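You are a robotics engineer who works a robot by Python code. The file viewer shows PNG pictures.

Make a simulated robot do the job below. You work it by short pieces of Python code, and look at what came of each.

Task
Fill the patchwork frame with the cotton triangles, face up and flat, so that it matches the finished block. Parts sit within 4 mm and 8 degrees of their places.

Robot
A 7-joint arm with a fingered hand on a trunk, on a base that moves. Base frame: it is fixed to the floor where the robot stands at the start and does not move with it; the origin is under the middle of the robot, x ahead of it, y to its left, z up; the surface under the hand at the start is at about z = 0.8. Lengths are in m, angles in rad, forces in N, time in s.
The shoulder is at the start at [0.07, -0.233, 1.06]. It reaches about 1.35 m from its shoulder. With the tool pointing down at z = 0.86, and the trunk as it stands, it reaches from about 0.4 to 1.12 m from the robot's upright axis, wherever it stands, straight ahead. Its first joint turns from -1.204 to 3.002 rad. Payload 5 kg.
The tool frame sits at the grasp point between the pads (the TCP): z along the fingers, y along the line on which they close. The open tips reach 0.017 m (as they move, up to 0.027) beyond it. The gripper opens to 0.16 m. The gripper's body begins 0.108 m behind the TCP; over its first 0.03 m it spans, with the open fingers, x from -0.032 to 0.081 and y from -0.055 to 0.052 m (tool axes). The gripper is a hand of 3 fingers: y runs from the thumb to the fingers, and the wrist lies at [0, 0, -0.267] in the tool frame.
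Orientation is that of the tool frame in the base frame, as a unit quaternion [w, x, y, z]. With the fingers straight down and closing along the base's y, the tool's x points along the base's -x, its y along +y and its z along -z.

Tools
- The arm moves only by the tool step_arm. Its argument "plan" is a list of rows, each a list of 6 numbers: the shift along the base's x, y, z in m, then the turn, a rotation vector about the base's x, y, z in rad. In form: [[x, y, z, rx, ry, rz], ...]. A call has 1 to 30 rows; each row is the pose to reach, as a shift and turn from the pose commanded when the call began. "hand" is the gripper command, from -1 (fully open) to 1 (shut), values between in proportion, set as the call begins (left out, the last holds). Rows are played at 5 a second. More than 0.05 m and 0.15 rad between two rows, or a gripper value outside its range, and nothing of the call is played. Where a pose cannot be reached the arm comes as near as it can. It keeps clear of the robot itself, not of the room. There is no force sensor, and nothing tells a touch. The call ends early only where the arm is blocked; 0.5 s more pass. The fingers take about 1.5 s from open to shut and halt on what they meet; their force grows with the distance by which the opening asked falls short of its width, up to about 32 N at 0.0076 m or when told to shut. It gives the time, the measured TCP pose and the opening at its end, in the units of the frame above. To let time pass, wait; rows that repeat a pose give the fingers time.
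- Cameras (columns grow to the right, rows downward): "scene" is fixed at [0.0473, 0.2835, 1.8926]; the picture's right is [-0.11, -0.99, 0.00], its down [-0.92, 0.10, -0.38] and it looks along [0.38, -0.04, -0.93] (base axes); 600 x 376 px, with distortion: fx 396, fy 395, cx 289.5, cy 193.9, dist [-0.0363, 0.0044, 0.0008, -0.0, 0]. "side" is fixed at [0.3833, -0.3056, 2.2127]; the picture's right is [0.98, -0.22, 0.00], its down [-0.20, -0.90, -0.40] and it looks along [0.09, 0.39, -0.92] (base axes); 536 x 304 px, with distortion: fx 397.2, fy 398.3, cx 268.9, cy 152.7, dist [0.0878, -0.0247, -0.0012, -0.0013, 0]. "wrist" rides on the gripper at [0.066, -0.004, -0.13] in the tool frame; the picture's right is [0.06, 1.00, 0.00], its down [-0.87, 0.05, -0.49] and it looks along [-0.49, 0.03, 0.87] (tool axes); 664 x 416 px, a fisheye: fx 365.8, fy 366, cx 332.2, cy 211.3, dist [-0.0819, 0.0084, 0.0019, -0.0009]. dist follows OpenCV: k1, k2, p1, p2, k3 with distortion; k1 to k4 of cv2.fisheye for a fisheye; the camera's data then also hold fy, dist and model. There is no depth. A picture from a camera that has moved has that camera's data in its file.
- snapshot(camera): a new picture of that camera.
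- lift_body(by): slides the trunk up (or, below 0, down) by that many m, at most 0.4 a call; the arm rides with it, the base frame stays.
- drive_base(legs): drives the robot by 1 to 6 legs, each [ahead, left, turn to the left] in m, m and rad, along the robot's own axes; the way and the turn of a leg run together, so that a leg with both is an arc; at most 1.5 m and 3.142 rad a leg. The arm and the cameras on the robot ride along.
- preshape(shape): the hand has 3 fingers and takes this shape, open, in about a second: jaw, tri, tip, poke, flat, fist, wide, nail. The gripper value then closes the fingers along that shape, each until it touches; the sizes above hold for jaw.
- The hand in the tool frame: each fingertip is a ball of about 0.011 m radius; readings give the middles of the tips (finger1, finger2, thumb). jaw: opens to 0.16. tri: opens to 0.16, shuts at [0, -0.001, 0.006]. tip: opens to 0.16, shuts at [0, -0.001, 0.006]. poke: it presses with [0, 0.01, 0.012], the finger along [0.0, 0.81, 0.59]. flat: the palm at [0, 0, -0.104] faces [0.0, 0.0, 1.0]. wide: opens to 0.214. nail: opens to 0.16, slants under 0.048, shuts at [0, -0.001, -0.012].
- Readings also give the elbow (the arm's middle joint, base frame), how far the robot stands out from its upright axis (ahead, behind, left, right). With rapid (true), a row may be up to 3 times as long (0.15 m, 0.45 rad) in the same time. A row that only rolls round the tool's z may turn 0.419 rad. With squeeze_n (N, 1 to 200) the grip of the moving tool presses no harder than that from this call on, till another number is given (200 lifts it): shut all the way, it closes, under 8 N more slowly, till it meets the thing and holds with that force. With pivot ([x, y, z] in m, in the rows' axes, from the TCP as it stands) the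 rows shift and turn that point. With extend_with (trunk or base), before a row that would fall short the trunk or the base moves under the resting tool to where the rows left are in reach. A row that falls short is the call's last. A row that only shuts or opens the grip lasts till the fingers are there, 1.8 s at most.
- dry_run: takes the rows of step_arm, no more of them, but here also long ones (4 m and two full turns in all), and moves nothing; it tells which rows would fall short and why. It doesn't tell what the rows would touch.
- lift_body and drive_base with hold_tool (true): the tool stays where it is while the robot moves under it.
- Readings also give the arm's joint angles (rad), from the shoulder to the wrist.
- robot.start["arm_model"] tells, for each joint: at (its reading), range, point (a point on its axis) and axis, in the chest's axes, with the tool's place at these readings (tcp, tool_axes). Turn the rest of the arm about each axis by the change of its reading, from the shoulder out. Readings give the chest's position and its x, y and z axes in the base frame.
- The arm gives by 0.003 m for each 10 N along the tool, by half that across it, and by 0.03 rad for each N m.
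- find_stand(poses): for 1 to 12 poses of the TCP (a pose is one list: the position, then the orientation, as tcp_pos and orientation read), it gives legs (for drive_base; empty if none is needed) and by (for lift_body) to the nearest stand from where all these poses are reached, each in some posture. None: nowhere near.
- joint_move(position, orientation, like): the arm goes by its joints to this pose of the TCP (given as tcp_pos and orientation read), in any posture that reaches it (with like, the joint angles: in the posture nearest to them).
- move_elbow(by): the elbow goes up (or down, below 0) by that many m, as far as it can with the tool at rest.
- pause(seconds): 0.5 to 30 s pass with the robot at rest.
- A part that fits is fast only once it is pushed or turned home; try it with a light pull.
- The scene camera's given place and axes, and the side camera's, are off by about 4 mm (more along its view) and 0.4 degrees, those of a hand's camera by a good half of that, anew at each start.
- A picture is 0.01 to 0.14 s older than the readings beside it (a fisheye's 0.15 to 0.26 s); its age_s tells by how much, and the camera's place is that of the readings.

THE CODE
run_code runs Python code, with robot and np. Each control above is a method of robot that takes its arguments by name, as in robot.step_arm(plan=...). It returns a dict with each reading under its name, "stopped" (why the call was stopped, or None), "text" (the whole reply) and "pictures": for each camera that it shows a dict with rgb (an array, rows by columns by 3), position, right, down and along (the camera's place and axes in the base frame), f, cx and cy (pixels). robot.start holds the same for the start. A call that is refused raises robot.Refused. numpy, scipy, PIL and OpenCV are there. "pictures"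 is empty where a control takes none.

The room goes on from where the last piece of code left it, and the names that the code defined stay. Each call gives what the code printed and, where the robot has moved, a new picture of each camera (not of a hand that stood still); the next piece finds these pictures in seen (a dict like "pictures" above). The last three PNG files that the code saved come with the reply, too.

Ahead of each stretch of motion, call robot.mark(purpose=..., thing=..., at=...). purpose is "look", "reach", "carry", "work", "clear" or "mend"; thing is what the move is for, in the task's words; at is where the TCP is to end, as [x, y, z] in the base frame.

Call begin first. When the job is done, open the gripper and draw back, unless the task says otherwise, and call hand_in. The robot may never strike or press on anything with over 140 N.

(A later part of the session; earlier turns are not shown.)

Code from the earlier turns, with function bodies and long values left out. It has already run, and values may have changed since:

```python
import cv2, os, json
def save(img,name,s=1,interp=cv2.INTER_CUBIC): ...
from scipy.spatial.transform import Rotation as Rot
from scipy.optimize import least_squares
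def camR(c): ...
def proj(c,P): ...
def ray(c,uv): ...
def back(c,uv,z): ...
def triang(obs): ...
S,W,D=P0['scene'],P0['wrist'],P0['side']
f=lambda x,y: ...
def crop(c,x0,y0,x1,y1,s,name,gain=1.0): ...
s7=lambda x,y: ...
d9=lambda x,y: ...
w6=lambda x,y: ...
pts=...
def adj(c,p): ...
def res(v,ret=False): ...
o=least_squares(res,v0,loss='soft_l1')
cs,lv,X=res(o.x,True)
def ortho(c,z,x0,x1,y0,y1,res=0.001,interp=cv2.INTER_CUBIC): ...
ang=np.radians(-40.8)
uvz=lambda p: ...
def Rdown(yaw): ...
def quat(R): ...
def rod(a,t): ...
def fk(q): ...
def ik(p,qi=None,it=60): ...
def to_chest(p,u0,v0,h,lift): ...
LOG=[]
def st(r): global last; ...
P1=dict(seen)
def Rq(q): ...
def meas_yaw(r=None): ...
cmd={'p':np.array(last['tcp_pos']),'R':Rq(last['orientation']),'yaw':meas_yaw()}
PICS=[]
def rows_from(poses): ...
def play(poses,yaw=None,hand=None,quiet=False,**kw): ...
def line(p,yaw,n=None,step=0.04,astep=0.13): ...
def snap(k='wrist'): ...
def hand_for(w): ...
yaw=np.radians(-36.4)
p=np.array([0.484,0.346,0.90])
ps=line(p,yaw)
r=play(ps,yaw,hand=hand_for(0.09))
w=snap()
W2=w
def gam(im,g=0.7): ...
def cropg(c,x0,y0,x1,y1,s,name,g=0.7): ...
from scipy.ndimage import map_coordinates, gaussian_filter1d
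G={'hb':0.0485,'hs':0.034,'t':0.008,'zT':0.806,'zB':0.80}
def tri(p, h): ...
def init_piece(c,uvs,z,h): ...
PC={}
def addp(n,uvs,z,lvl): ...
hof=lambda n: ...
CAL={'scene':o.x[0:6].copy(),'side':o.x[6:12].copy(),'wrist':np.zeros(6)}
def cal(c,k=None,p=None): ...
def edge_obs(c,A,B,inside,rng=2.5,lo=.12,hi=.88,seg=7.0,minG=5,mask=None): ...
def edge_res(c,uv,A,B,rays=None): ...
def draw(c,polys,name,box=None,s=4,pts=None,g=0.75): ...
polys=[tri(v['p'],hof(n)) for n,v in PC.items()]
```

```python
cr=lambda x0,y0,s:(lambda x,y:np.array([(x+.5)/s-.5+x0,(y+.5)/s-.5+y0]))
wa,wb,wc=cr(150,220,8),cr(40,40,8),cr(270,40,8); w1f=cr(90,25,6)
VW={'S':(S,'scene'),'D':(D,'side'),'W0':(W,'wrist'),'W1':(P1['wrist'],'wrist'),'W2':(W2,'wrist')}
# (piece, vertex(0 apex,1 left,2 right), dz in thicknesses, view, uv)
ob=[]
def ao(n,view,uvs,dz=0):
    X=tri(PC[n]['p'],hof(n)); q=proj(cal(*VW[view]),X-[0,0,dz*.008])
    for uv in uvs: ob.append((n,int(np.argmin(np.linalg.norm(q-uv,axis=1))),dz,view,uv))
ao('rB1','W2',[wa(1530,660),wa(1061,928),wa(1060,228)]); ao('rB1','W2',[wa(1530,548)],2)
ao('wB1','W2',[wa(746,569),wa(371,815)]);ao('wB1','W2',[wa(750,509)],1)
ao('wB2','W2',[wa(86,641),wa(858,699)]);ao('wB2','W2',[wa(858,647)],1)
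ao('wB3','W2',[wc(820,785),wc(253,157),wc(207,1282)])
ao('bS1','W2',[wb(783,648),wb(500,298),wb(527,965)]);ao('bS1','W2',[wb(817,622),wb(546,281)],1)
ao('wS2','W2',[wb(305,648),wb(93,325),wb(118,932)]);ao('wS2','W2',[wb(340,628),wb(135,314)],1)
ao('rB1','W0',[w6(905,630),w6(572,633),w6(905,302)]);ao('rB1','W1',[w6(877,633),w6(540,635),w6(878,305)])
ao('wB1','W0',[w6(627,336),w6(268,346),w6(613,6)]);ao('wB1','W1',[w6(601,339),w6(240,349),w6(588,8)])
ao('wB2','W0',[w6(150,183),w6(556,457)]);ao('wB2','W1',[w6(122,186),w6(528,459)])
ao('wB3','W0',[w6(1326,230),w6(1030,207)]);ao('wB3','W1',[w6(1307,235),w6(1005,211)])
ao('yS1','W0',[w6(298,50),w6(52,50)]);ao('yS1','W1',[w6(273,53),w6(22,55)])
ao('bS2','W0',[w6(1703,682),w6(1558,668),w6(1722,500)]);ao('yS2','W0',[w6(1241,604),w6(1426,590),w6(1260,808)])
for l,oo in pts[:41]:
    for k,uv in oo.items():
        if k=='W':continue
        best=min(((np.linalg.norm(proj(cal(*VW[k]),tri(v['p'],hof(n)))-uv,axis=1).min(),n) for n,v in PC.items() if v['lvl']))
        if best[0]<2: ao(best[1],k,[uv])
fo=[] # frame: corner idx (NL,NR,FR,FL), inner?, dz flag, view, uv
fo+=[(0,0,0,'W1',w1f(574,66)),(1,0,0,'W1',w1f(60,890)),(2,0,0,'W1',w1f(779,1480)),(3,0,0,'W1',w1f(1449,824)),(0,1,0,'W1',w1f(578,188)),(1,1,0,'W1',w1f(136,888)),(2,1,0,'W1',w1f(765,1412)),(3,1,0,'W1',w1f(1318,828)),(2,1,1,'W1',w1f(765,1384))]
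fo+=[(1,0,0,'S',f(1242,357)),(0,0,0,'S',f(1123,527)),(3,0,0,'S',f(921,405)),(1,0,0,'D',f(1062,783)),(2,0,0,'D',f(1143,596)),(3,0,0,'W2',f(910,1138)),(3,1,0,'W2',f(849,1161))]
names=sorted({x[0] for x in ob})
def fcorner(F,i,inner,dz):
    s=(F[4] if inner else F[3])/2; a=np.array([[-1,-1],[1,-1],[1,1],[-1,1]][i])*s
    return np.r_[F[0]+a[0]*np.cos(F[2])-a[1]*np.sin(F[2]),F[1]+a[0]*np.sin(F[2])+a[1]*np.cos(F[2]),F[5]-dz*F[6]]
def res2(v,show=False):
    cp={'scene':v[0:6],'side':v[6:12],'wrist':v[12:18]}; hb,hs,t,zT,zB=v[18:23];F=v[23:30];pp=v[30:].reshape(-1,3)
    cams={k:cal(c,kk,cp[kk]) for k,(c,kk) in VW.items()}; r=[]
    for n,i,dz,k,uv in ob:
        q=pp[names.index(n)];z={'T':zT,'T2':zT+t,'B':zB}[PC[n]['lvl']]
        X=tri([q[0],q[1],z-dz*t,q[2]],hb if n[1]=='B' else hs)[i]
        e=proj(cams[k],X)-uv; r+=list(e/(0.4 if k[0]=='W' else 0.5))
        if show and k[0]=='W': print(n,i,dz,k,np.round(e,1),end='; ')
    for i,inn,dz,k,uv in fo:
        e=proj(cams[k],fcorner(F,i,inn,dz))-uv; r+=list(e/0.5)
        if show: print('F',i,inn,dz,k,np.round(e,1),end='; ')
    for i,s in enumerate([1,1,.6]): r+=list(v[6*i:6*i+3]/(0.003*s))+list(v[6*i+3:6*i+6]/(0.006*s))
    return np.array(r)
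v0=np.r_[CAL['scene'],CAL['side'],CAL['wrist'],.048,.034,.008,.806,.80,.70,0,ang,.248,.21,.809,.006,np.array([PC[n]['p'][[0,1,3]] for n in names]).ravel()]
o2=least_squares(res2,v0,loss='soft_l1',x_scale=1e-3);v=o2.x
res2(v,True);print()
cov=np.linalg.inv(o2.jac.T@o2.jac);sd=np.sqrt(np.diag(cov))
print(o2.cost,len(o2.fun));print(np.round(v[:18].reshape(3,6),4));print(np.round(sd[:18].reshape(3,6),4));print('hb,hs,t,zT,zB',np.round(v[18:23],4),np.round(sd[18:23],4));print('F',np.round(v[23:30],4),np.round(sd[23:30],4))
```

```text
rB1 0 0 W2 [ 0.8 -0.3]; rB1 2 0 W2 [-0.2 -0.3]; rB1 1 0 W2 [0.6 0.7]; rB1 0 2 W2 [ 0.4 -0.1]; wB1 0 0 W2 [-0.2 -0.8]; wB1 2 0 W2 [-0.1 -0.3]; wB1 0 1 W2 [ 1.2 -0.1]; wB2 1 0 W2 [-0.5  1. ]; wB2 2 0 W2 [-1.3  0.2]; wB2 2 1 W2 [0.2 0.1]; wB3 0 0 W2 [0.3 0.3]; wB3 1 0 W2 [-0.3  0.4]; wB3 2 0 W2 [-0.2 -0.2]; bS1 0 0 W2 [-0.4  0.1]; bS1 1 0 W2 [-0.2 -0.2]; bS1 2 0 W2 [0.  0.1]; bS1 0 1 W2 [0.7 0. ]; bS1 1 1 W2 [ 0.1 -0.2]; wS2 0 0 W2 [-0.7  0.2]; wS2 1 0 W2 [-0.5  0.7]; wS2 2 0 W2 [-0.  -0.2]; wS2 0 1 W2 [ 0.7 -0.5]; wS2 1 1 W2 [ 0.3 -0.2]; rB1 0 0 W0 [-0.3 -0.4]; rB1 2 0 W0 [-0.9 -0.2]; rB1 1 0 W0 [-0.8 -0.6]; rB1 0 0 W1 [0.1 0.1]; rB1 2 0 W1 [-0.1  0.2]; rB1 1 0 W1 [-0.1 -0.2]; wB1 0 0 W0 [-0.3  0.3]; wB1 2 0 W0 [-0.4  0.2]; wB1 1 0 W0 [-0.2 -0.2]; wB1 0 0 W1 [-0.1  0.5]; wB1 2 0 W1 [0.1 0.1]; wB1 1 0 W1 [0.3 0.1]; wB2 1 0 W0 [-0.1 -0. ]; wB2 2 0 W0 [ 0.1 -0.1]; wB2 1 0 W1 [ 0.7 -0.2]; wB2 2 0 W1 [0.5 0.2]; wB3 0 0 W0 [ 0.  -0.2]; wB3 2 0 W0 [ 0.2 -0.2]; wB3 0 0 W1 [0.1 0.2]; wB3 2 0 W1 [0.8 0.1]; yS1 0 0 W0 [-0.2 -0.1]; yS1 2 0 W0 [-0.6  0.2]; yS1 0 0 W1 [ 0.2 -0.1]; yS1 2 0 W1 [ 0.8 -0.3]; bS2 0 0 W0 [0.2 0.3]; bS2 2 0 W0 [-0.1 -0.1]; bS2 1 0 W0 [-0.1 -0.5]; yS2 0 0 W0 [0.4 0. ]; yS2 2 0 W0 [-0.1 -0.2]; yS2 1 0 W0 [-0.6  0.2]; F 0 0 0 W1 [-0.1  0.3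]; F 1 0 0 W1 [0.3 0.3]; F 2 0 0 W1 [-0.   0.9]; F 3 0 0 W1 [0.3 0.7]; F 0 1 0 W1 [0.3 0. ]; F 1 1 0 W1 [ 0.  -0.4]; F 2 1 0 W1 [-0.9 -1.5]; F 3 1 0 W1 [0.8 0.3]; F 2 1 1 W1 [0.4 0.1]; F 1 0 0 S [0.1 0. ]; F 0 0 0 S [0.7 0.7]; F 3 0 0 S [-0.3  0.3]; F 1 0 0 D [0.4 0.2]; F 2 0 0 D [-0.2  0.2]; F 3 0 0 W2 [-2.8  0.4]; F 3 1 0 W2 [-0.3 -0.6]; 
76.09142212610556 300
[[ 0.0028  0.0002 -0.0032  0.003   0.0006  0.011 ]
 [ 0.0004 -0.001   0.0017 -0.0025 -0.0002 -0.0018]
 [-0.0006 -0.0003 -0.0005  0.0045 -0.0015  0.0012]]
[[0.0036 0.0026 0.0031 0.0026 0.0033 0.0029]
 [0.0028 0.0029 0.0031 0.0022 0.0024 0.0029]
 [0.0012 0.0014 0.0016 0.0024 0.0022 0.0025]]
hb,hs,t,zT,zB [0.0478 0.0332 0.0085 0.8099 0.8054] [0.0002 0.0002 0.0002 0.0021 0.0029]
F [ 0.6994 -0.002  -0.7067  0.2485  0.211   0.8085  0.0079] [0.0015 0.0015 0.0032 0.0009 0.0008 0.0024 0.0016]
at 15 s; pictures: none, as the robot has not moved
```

```python
CAL={'scene':v[0:6].copy(),'side':v[6:12].copy(),'wrist':v[12:18].copy()}
G.update(hb=v[18],hs=v[19],t=0.008,zT=v[21],zB=v[22]);FR=v[23:30].copy()
for n,q in zip(names,v[30:].reshape(-1,3)):
    PC[n]['p'][[0,1,3]]=q;PC[n]['p'][2]={'T':G['zT'],'T2':G['zT']+.008,'B':G['zB']}[PC[n]['lvl']]
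# exact tool pose from the camera's data
def tool_of(c):
    Rc=camR(c).T@RCT.T if 'RCT' in globals() else None
    return np.asarray(c['position'])-Rc@PCT,Rc
ests=[]
for c,r in [(W,robot.start),(P1['wrist'],LOG[1]),(W2,LOG[2])]:
    Rt=Rq(r['orientation']).as_matrix(); ests.append((Rt.T@camR(c).T,Rt.T@(c['position']-np.array(r['tcp_pos']))))
    print(np.round(ests[-1][0].T,4).tolist(),np.round(ests[-1][1],4))
RCT=Rot.from_matrix([e[0] for e in ests]).mean().as_matrix();PCT=np.mean([e[1] for e in ests],0)
def grasp_pose(p,h):
    d=np.array([np.cos(p[3]),np.sin(p[3]),0]); return np.array([p[0],p[1],0])+d*((h-0.0107)/2+0.0005), p[3]-np.pi/2
OFF={'p':np.array(last['tcp_pos'])-cmd['p']}
gp,gy=grasp_pose(PC['wB3']['p'],G['hb']);print(gp,np.degrees(gy),OFF)
p=gp+[0,0,0.842]
robot.mark(purpose='reach',thing='big white cotton triangle',at=p.tolist())
r=play(line(p-OFF['p'],gy,n=3),gy,hand=hand_for(0.055))
W3=snap(); print(r['fingertips'],np.array(r['tcp_pos'])-cmd['p'])
draw(cal(W3),[tri(v_['p'],hof(n)) for n,v_ in PC.items()],'a.png',s=3);
```

```text
[[0.0619, 0.9981, 0.0014], [-0.8687, 0.0546, -0.4923], [-0.4914, 0.0292, 0.8704]] [ 0.0681 -0.0037 -0.1288]
[[0.061, 0.9981, -0.0005], [-0.8684, 0.0529, -0.493], [-0.492, 0.0305, 0.87]] [ 0.0678 -0.0031 -0.1295]
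[[0.0611, 0.9981, 0.0009], [-0.8699, 0.0537, -0.4903], [-0.4894, 0.0292, 0.8716]] [ 0.0651 -0.0048 -0.1281]
[0.4802866  0.34248504 0.        ] -36.66894886255948 {'p': array([-0.0034,  0.0021,  0.0035])}
t 16.4 stopped None tcp [0.481, 0.3396, 0.8421] q [0.001, 0.315, 0.949, 0.0] open 0.0488 elbow uvz [0.4983 0.4328 1.3908] J [1.669, 0.578, -2.066, 1.878, -1.127, -0.056, 2.777]
[[0.015, 0.0351, 0.0062], [-0.015, 0.0346, 0.0059], [0.0, -0.0334, 0.0044]] [-0.0026866  -0.00078504  0.0036    ]
at 17 s; pictures: scene, wrist, side, a.png
```

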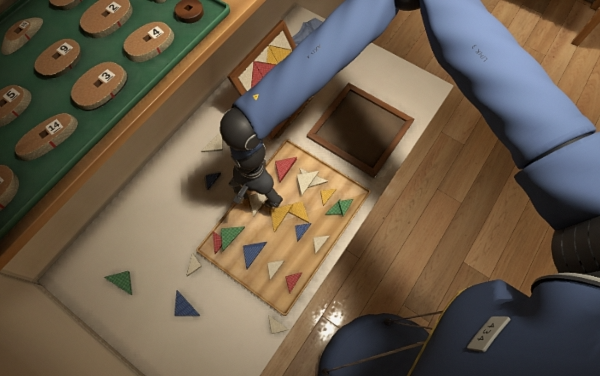

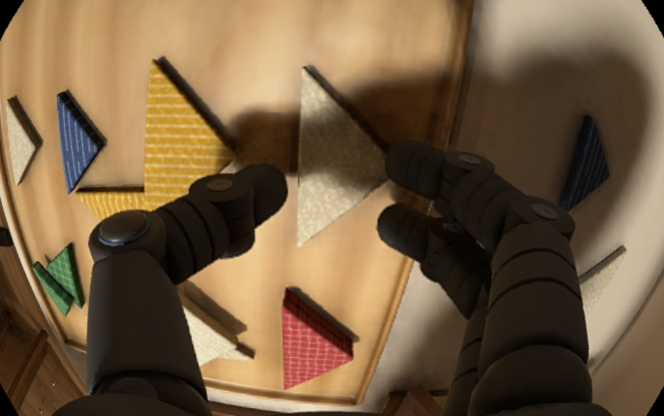

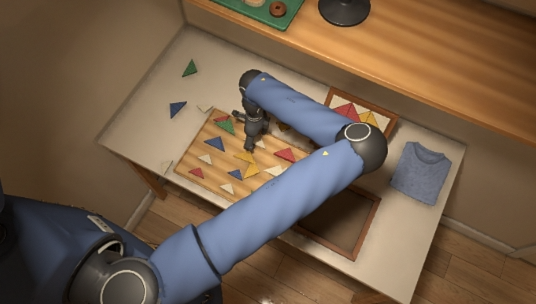

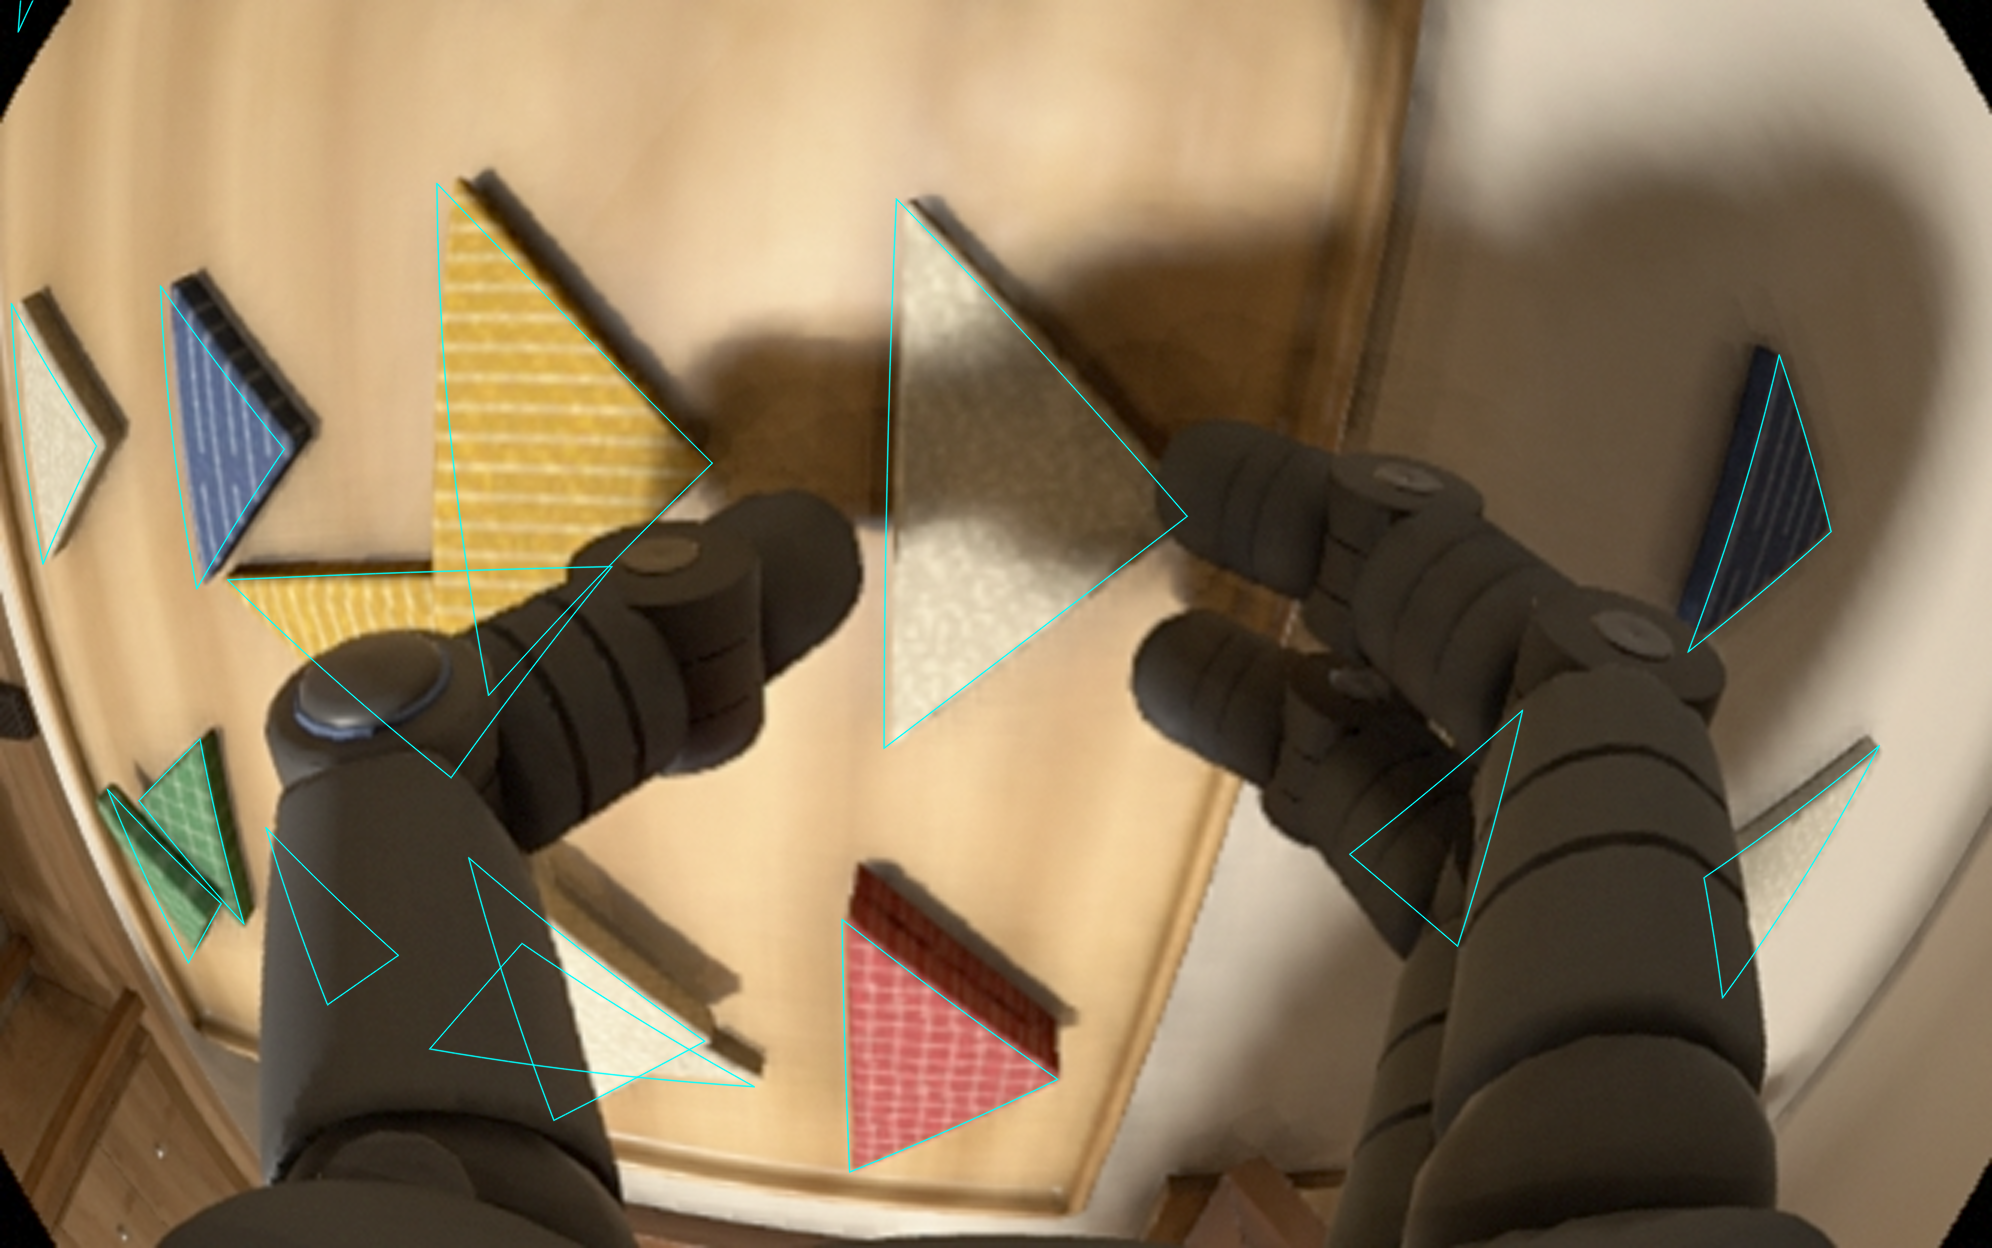

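```python
s_=robot.snapshot(camera='wrist');print(s_['text']);print(s_.keys())
c=s_['pictures']['wrist']
for cc in (W3,seen['wrist'],c): print(cc['position'],cc['right'],cc['down'],cc['age_s'],tool_of(cc)[0])
print(np.abs(c['rgb'].astype(int)-W3['rgb']).mean(),np.abs(c['rgb'].astype(int)-seen['wrist']['rgb']).mean())
d=np.abs(c['rgb'].astype(int)-W3['rgb']).sum(2);save(np.clip(d*4,0,255).astype(np.uint8),'a.png',2)
print(LOG[-1]['text'])
```

```text
taken
dict_keys(['stopped', 'text', 'taken', 'pictures'])
[0.4251 0.3777 0.9691] [5.472e-01 8.370e-01 3.000e-04] [ 0.7282 -0.4762  0.4931] 0.222 [0.48133153 0.34081772 0.84040616]
[0.4251 0.3777 0.9691] [5.472e-01 8.370e-01 3.000e-04] [ 0.7282 -0.4762  0.4931] 0.222 [0.48133153 0.34081772 0.84040616]
[0.4251 0.3777 0.9691] [5.472e-01 8.370e-01 3.000e-04] [ 0.7282 -0.4762  0.4931] 0.222 [0.48133153 0.34081772 0.84040616]
6.301063629518072 2.5710112082947174
time_s: 16.4
tcp_pos: [0.481, 0.3396, 0.8421]
orientation: [0.001, 0.315, 0.949, 0.0]
opening: 0.0488
shape: jaw
fingertips: [[0.015, 0.0351, 0.0062], [-0.015, 0.0346, 0.0059], [0.0, -0.0334, 0.0044]]
joint angles: [1.669, 0.578, -2.066, 1.878, -1.127, -0.056, 2.777]
elbow: [0.66, 0.002, 1.3908]
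joints allow a turn about the tool's z of: [0.175, -5.934]
trunk travel left (down, up): [-0.75, 0.19]
robot x, y, heading: [-0.0914, -0.0874, 0.863]
stands out: [0.782, 0.28, 0.28, 0.61]
chest position: [-0.084, -0.0887, 1.3625]
chest axes: [[0.6469, 0.7626, -0.0047], [-0.7626, 0.6469, 0.0035], [0.0057, 0.0013, 1.0]]
at 17 s; pictures: a.png
```

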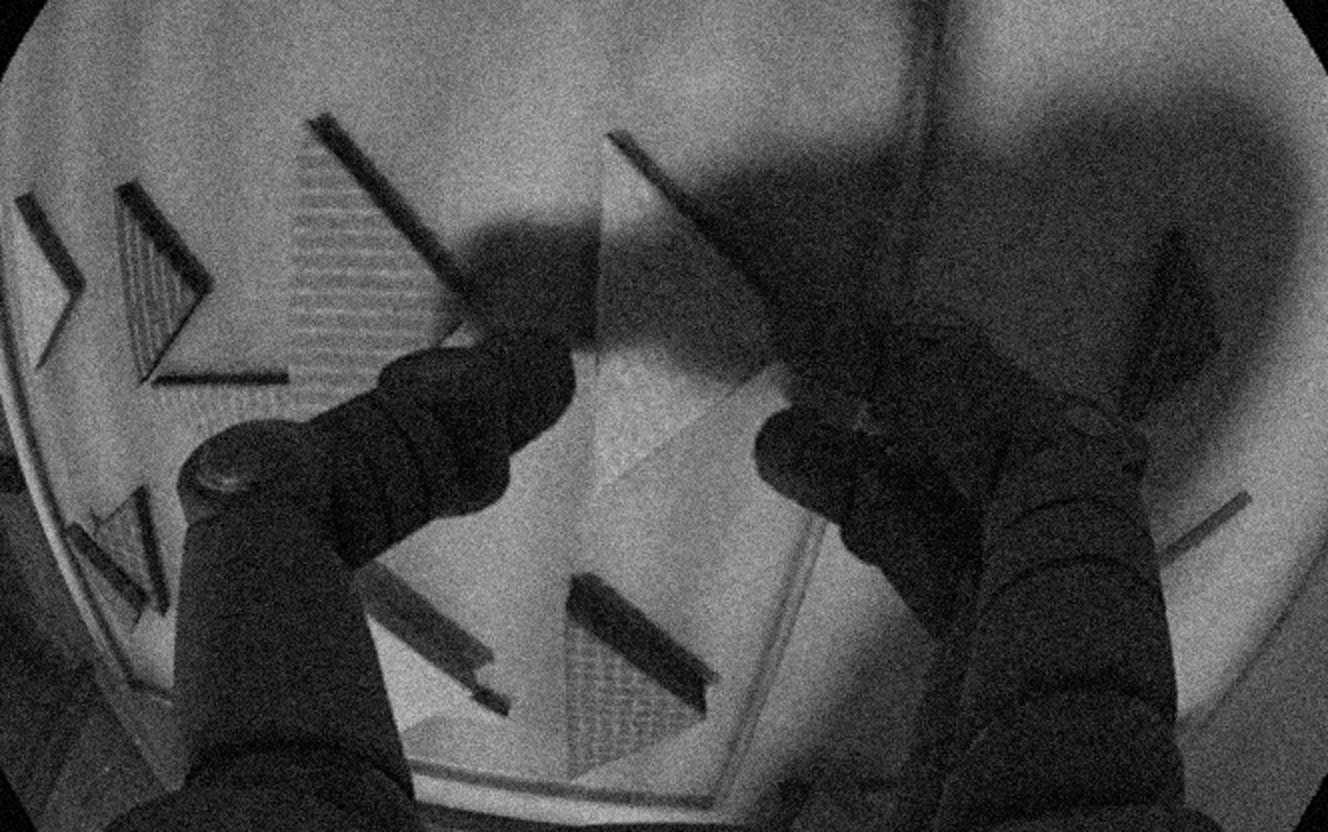

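```python
r=st(robot.pause(seconds=0.5));print(r['text'])
c=snap();print(c['position'],c['right'],c['down'])
Rt=Rq(r['orientation']).as_matrix();print(Rt.T@(c['position']-np.array(r['tcp_pos'])),np.round((Rt.T@camR(c).T).T,4),cmd)
```

```text
t 17.0 stopped None tcp [0.481, 0.3398, 0.8421] q [0.0, 0.314, 0.949, 0.0] open 0.055 elbow uvz [0.4983 0.4328 1.3908] J [1.667, 0.578, -2.066, 1.878, -1.127, -0.058, 2.777]
time_s: 17.0
tcp_pos: [0.481, 0.3398, 0.8421]
orientation: [0.0, 0.314, 0.949, 0.0]
opening: 0.055
shape: jaw
fingertips: [[0.0149, 0.0381, 0.0059], [-0.0154, 0.038, 0.0066], [0.0007, -0.0395, 0.005]]
joint angles: [1.667, 0.578, -2.066, 1.878, -1.127, -0.058, 2.777]
elbow: [0.66, 0.002, 1.3908]
trunk travel left (down, up): [-0.75, 0.19]
robot x, y, heading: [-0.0914, -0.0874, 0.863]
stands out: [0.783, 0.28, 0.28, 0.61]
chest position: [-0.0839, -0.0887, 1.3625]
chest axes: [[0.6468, 0.7626, -0.0048], [-0.7626, 0.6468, 0.0035], [0.0058, 0.0014, 1.0]]
[0.425  0.3779 0.9691] [5.472e-01 8.370e-01 5.000e-04] [ 0.7282 -0.4763  0.493 ]
[ 0.06767315 -0.00282031 -0.127     ] [[ 6.000e-02  9.982e-01 -5.000e-04]
 [-8.685e-01  5.200e-02 -4.929e-01]
 [-4.920e-01  3.000e-02  8.701e-01]] {'p': array([0.4836866 , 0.34038504, 0.8385    ]), 'R': Rotation.from_matrix(array([[-0.80209941,  0.59719054,  0.        ],
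                            [ 0.59719054,  0.80209941,  0.        ],
                            [ 0.        ,  0.        , -1.        ]])), 'yaw': np.float64(-0.6399938908970926)}
at 17 s; pictures: scene, wrist, side
```

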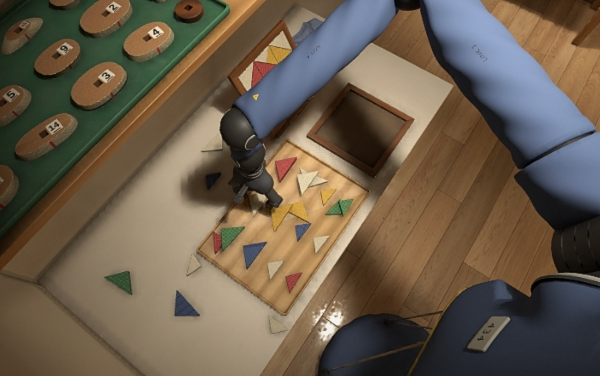

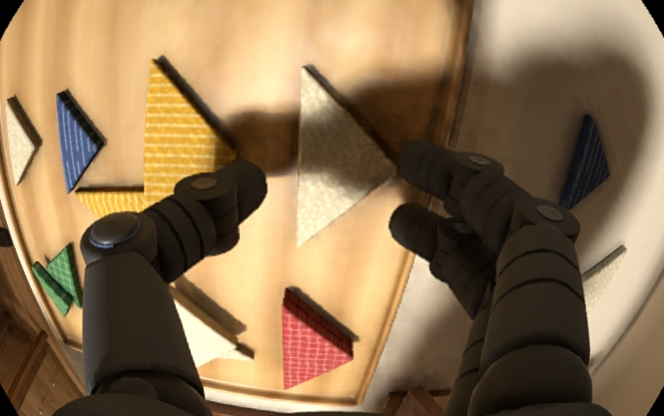

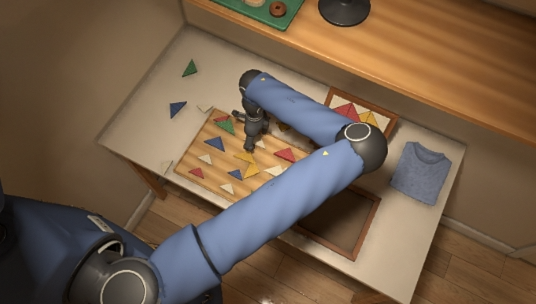

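```python
W4=c
PCT=np.array([0.066,-0.004,-0.13])
def tips_for(w): return np.array([[.015,w/2+.011,.006],[-.015,w/2+.011,.006],[0,-w/2-.012,.005]])
def fmask(c,tips,grow=1.0):
    cc=cal(c);p,R=tool_of(c);m=np.zeros(c['rgb'].shape[:2],np.uint8)
    for T in np.array(tips):
        s=np.sign(T[1]); chain=[(T,.012),(T+[0,s*.006,-.012],.0135),(T+[0,s*.014,-.024],.0185),(np.array([T[0],s*(abs(T[1])*.4+.045),-.055]),.019),(np.array([T[0],s*.05,-.10]),.02)]
        for (a,ra),(b,rb) in zip(chain[:-1],chain[1:]):
            for u in np.linspace(0,1,7):
                X=p+R@(a+(b-a)*u);rr=(ra+(rb-ra)*u)*grow; d=X-cc['position'];L=np.linalg.norm(d);d/=L
                e1=np.cross(d,[0,1,.1]);e1/=np.linalg.norm(e1);e2=np.cross(d,e1);an=np.linspace(0,2*np.pi,24)
                q=proj(cc,X+rr*(np.cos(an)[:,None]*e1+np.sin(an)[:,None]*e2)/np.sqrt(1-min(.9,(rr/L)**2)))
                cv2.fillConvexPoly(m,np.round(q).astype(np.int32),1)
    return m
def ball_obs(c,T,angs,rng=6):
    cc=cal(c);p,R=tool_of(c);X=p+R@T;q0_=proj(cc,X);L=np.linalg.norm(X-cc['position']);rp=0.011/L*366;im=gam(c['rgb'],.6).astype(np.float32).sum(2);out=[]
    ds=np.arange(rp-rng,rp+rng,.25)
    for a in np.radians(angs):
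        n=np.array([np.cos(a),np.sin(a)]);g=(q0_+ds[:,None]*n).astype(np.float32)
        pr=cv2.remap(im**(1/.6),g[None,:,0],g[None,:,1],cv2.INTER_CUBIC)[0];gr=gaussian_filter1d(pr,2,order=1,mode='nearest');j=np.argmax(gr)
        if 2<j<len(ds)-3 and pr[-1]>1.8*pr[0]: out.append(g[j])
    return np.array(out).reshape(-1,2)
BV=[(W,0.1597),(P1['wrist'],0.1598),(W2,0.09),(W4,0.055)];bo=[];ims=[]
for c,w_ in BV:
    T=tips_for(w_);pp=[]
    for i in range(3):
        q=ball_obs(c,T[i],np.arange(130,300,6) if i<2 else np.arange(-115,30,6));bo.append((c,T[i],i,q));pp.append(q)
    im=draw(cal(c),[],None,(100,120,580,280),4,np.vstack(pp));
    m=cv2.resize(fmask(c,T)[120:280,100:580],None,fx=4,fy=4,interpolation=cv2.INTER_NEAREST);cs_,_=cv2.findContours(m,cv2.RETR_LIST,cv2.CHAIN_APPROX_NONE);cv2.drawContours(im,cs_,-1,(0,255,0),1);ims.append(im)
save(np.vstack(ims[1:]),'a.png')
for c,T,i,q in bo:
    if len(q)<8: continue
    cc=cal(c);p,R=tool_of(c);D_=ray(cc,q)@R;o_=R.T@(cc['position']-p)
    oo=least_squares(lambda x:(np.linalg.norm(np.cross(D_,np.r_[x[:2],T[2]]-o_),axis=1)-x[2])*1e3,np.r_[T[:2],.011],loss='soft_l1',f_scale=.15)
    print(i,len(q),np.round((oo.x[:2]-T[:2])*1e3,2),round(oo.x[2]*1e3,2),round(oo.fun.std(),2))
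```

```text
0 18 [ 0.06 -5.54] 9.92 0.35
1 11 [ 0.63 -4.6 ] 10.53 0.33
2 24 [0.62 1.63] 11.05 0.17
0 18 [ 0.05 -5.5 ] 9.94 0.34
1 12 [ 0.46 -4.48] 10.67 0.35
2 23 [0.42 1.27] 11.33 0.15
0 20 [ 0.2  -4.12] 9.86 0.14
1 26 [ 0.71 -3.88] 10.06 0.53
2 25 [0.54 0.58] 10.95 0.16
1 22 [ 0.83 -3.25] 10.1 0.13
2 12 [0.55 0.24] 11.08 0.13
at 17 s; pictures: a.png
```

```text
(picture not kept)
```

```python
RB=[.0105,.0105,.012]
def tips_for(w): return np.array([[.015,w/2+.0105,.0065],[-.015,w/2+.0105,.0065],[0,-w/2-.012,.005]])
def fmask(c,tips,grow=1.0):
    cc=cal(c);p,R=tool_of(c);m=np.zeros(c['rgb'].shape[:2],np.uint8)
    for T in np.array(tips):
        s=np.sign(T[1]);k=1.12 if s<0 else 1; chain=[(T,.0115*k),(T+[0,s*.005,-.012],.012*k),(T+[0,s*.010,-.026],.0155*k),(np.array([T[0],s*(abs(T[1])*.35+.040),-.055]),.0175*k),(np.array([T[0],s*.042,-.10]),.018*k)]
        for (a,ra),(b,rb) in zip(chain[:-1],chain[1:]):
            for u in np.linspace(0,1,7):
                X=p+R@(a+(b-a)*u);rr=(ra+(rb-ra)*u)*grow; d=X-cc['position'];L=np.linalg.norm(d);d/=L
                e1=np.cross(d,[0,1,.1]);e1/=np.linalg.norm(e1);e2=np.cross(d,e1);an=np.linspace(0,2*np.pi,24)
                q=proj(cc,X+rr*(np.cos(an)[:,None]*e1+np.sin(an)[:,None]*e2)/np.sqrt(1-min(.9,(rr/L)**2)))
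                cv2.fillConvexPoly(m,np.round(q).astype(np.int32),1)
    return m
def campos_ray(c,uv):  # rays in camera axes
    return ray(c,uv)@camR(c).T
# per-view local fit to get clean edge points
def fit_piece(c,p,h,mask=None,free=(0,1,3),rngs=(5,3,2),prior=None,edges=(0,1,2),seg=7.0):
    p=np.array(p,float).copy();free=list(free);p_in=p.copy()
    for rng in rngs:
        X=tri(p,h);ins=X.mean(0);E=[(i,edge_obs(c,X[i],X[(i+1)%3],ins,rng=rng,mask=mask,seg=seg)) for i in edges]
        E=[(i,uv,ray(c,uv)) for i,uv in E if len(uv)]
        if not E: return p,[],9
        def rs(x):
            q=p.copy();q[free]=x;Y=tri(q,h);r=[edge_res(c,uv,Y[i],Y[(i+1)%3],ry) for i,uv,ry in E]
            sg=np.array(prior if prior is not None else [.01,.01,.01,.2,.2,.2])[free]
            return np.concatenate(r+[(x-p_in[free])/sg*.4])
        oo=least_squares(rs,p[free],loss='cauchy',f_scale=.5 if rng<3 else 1.,x_scale=np.array([1e-3,1e-3,1e-3,.02,.02,.02])[free]);p[free]=oo.x
    return p,E,float(np.median(np.abs(oo.fun[:-len(free)])))
BAV=[(W,.1597,['rB1','wB1','bS2','yS2','wB3']),(P1['wrist'],.1598,['rB1','wB1','bS2','yS2','wB3']),(W2,.09,['rB1','wB1','wB3','bS1','wS2']),(W4,.055,['rB1','wB3','bS1','wS2','wB1'])]
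EO=[];allp={}
for vi,(c,w_,ns) in enumerate(BAV):
    cc=cal(c);m=fmask(c,tips_for(w_));pp=[];po=[]
    for n in ns:
        p,E,e=fit_piece(cc,PC[n]['p'],hof(n),m,rngs=(3.5,2.5,1.5));print(vi,n,np.round((p-PC[n]['p'])[[0,1,3]]*1e3,1),[len(x[1]) for x in E],round(e,2))
        for i,uv,ry in E: EO.append((vi,n,i,uv));pp.append(uv)
        po.append(tri(p,hof(n)))
    if vi>=2: draw(cc,po,'ab'[vi-2]+'.png',None,3,np.vstack(pp))
bn=sorted({e[1] for e in EO}|set(names))
def res3(v,show=False):
    cp={'scene':v[0:6],'side':v[6:12],'wrist':v[12:18]}; hb,hs,t,zT,zB=v[18:23];F=v[23:30];dv=v[30:54].reshape(4,6);pp=v[54:].reshape(-1,3)
    wc_=[adj(cal(c,'wrist',cp['wrist']),d) for (c,_,_),d in zip(BAV,dv)]
    cams={'S':cal(S,'scene',cp['scene']),'D':cal(D,'side',cp['side']),'W0':wc_[0],'W1':wc_[1],'W2':wc_[2]};r=[]
    def TT(n,dz=0):
        q=pp[bn.index(n)];z={'T':zT,'T2':zT+t,'B':zB}[PC[n]['lvl']];return tri([q[0],q[1],z-dz*t,q[2]],hb if n[1]=='B' else hs)
    for n,i,dz,k,uv in ob: r.append((proj(cams[k],TT(n,dz)[i])-uv)/0.7)
    for i,inn,dz,k,uv in fo: r.append((proj(cams[k],fcorner(F,i,inn,dz))-uv)/0.7)
    for (vi,n,i,uv),rc in zip(EO,EOR):
        X=TT(n);e=edge_res(wc_[vi],uv,X[i],X[(i+1)%3],rc@camR(wc_[vi]));r.append(e/(0.3*np.sqrt(max(1,len(e)/2))))
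        if show: print(vi,n,i,round(float(np.median(e)),2),end='; ')
    for (c,T,i,q),rc in zip(bo,BOR):
        if len(q)<8: continue
        cc=cal(c,'wrist',cp['wrist']);p,R=tool_of(c);e=(np.linalg.norm(np.cross(rc@camR(cc),p+R@T-cc['position']),axis=1)-RB[i]-0*v[0])*1e3;r.append(e/(0.25*np.sqrt(len(e)/4)))
        if show: print('ball',i,round(e.mean(),2),round(e.std(),2),end='; ')
    for i,s in enumerate([1,1,.7]): r+=[v[6*i:6*i+3]/(np.array([.003,.003,.005])*s),v[6*i+3:6*i+6]/(0.006*s)]
    r+=[dv[:,:3].ravel()/0.0005,dv[:,3:].ravel()/0.001]
    return np.concatenate(r)
bo=[(c,tips_for(w_)[i],i,ball_obs(c,tips_for(w_)[i]+[0,[-.003,-.003,0][i],0],np.arange(140,280,6) if i<2 else np.arange(-105,20,6))) for c,w_ in BV for i in range(3)]
EOR=[campos_ray(BAV[e[0]][0],e[3]) for e in EO];BOR=[campos_ray(b[0],b[3]) if len(b[3]) else None for b in bo]
v0=np.r_[v[:30],np.zeros(24),np.array([PC[n]['p'][[0,1,3]] for n in bn]).ravel()]
o3=least_squares(res3,v0,loss='soft_l1',x_scale=1e-3,max_nfev=15);v3=o3.x;res3(v3,True);print()
sd=np.sqrt(np.diag(np.linalg.inv(o3.jac.T@o3.jac)))
print(o3.cost,len(o3.fun));print(np.round(v3[:18].reshape(3,6),4));print(np.round(sd[:18].reshape(3,6),4));print('hb,hs,t,zT,zB',np.round(v3[18:23],4),np.round(sd[18:23],4));print('F',np.round(v3[23:30],4),np.round(sd[23:30],4));print(np.round(v3[30:54].reshape(4,6),4))
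```

```text
0 rB1 [-0.9  0.6  3.4] [5, 8, 6] 0.25
0 wB1 [-0.1  0.4  2.4] [6, 8, 6] 0.21
0 bS2 [-0.1 -1.   6.6] [3, 4, 2] 0.08
0 yS2 [ 0.5 -0.5  0.4] [3, 5, 3] 0.12
0 wB3 [ 0.2 -0.4 -1.6] [4, 4, 5] 0.09
1 rB1 [0.1 0.1 2.9] [5, 8, 6] 0.42
1 wB1 [-0.3 -0.4  0.5] [6, 8, 6] 0.2
1 bS2 [  -5.1   -0.4 -104. ] [3, 4, 2] 0.42
1 yS2 [ 0.1 -0.7 -3.9] [3, 5, 3] 0.08
1 wB3 [-0.2 -0.8  4.9] [4, 5, 5] 0.13
2 rB1 [ 0.5 -0.7  0.3] [8, 9, 7] 0.23
2 wB1 [ 0.2 -0.8  8.5] [6, 4] 0.07
2 wB3 [-0.2  0.   3.2] [11, 14, 10] 0.17
2 bS1 [-0.2  0.5 -4.7] [6, 9, 5] 0.31
2 wS2 [ 0.2  0.1 -6.7] [5, 8, 4] 0.28
3 rB1 [0.  1.2 0.4] [9, 9, 8] 0.11
3 wB3 [0.2 1.7 0.6] [15, 19, 13] 0.72
3 bS1 [ 1.4  3.5 14.9] [7, 11, 6] 0.36
3 wS2 [ 1.2  3.2 -4.9] [6, 9, 4] 0.31
3 wB1 [0. 0. 0.] [] 9
0 rB1 0 0.58; 0 rB1 1 0.33; 0 rB1 2 -0.3; 0 wB1 0 -0.15; 0 wB1 1 -0.38; 0 wB1 2 -0.01; 0 bS2 0 -0.05; 0 bS2 1 0.03; 0 bS2 2 0.31; 0 yS2 0 0.21; 0 yS2 1 0.03; 0 yS2 2 0.01; 0 wB3 0 -0.19; 0 wB3 1 0.15; 0 wB3 2 -0.06; 1 rB1 0 0.53; 1 rB1 1 0.11; 1 rB1 2 0.65; 1 wB1 0 -0.55; 1 wB1 1 -0.08; 1 wB1 2 -0.31; 1 bS2 0 0.21; 1 bS2 1 1.31; 1 bS2 2 -1.82; 1 yS2 0 -0.06; 1 yS2 1 0.01; 1 yS2 2 0.03; 1 wB3 0 -0.16; 1 wB3 1 -0.03; 1 wB3 2 -0.17; 2 rB1 0 0.01; 2 rB1 1 0.15; 2 rB1 2 0.29; 2 wB1 0 0.24; 2 wB1 2 -0.06; 2 wB3 0 -0.19; 2 wB3 1 -0.0; 2 wB3 2 -0.1; 2 bS1 0 -0.16; 2 bS1 1 -0.7; 2 bS1 2 -0.67; 2 wS2 0 0.31; 2 wS2 1 0.3; 2 wS2 2 0.21; 3 rB1 0 -0.1; 3 rB1 1 0.36; 3 rB1 2 0.0; 3 wB3 0 0.1; 3 wB3 1 0.03; 3 wB3 2 -0.23; 3 bS1 0 -0.13; 3 bS1 1 -0.48; 3 bS1 2 -0.09; 3 wS2 0 0.23; 3 wS2 1 0.55; 3 wS2 2 0.22; ball 0 -0.0 0.18; ball 1 0.1 0.29; ball 2 -0.01 0.21; ball 0 0.01 0.16; ball 1 0.14 0.28; ball 2 -0.01 0.18; ball 0 -0.08 0.23; ball 1 0.12 0.67; ball 2 -0.18 0.22; ball 1 -0.16 0.16; ball 2 0.15 0.13; 
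169.5013513155001 928
[[ 0.0009  0.0012 -0.0021  0.005  -0.0009  0.0091]
 [ 0.0001 -0.0005  0.0027 -0.0007  0.0005 -0.0027]
 [ 0.0008  0.0001 -0.0049  0.0038 -0.      0.0022]]
[[0.0028 0.003  0.0033 0.0027 0.0027 0.0028]
 [0.0028 0.0028 0.0042 0.0022 0.0022 0.0027]
 [0.0003 0.0003 0.0002 0.002  0.0017 0.0008]]
hb,hs,t,zT,zB [0.0479 0.0332 0.0093 0.8129 0.8106] [0.0001 0.0002 0.0003 0.0009 0.0021]
F [ 6.981e-01  4.000e-04 -7.092e-01  2.485e-01  2.110e-01  8.118e-01
  7.600e-03] [0.001  0.0011 0.0028 0.0011 0.0011 0.0015 0.0021]
[[ 0.0004 -0.      0.0004  0.0001 -0.0005  0.0001]
 [ 0.0004  0.0004 -0.0003  0.0007 -0.0004 -0.0019]
 [-0.0003  0.0002 -0.0006  0.0002  0.0006 -0.0005]
 [-0.0009 -0.0011  0.0005 -0.0007  0.0011  0.0007]]
at 17 s; pictures: a.png, b.png
```

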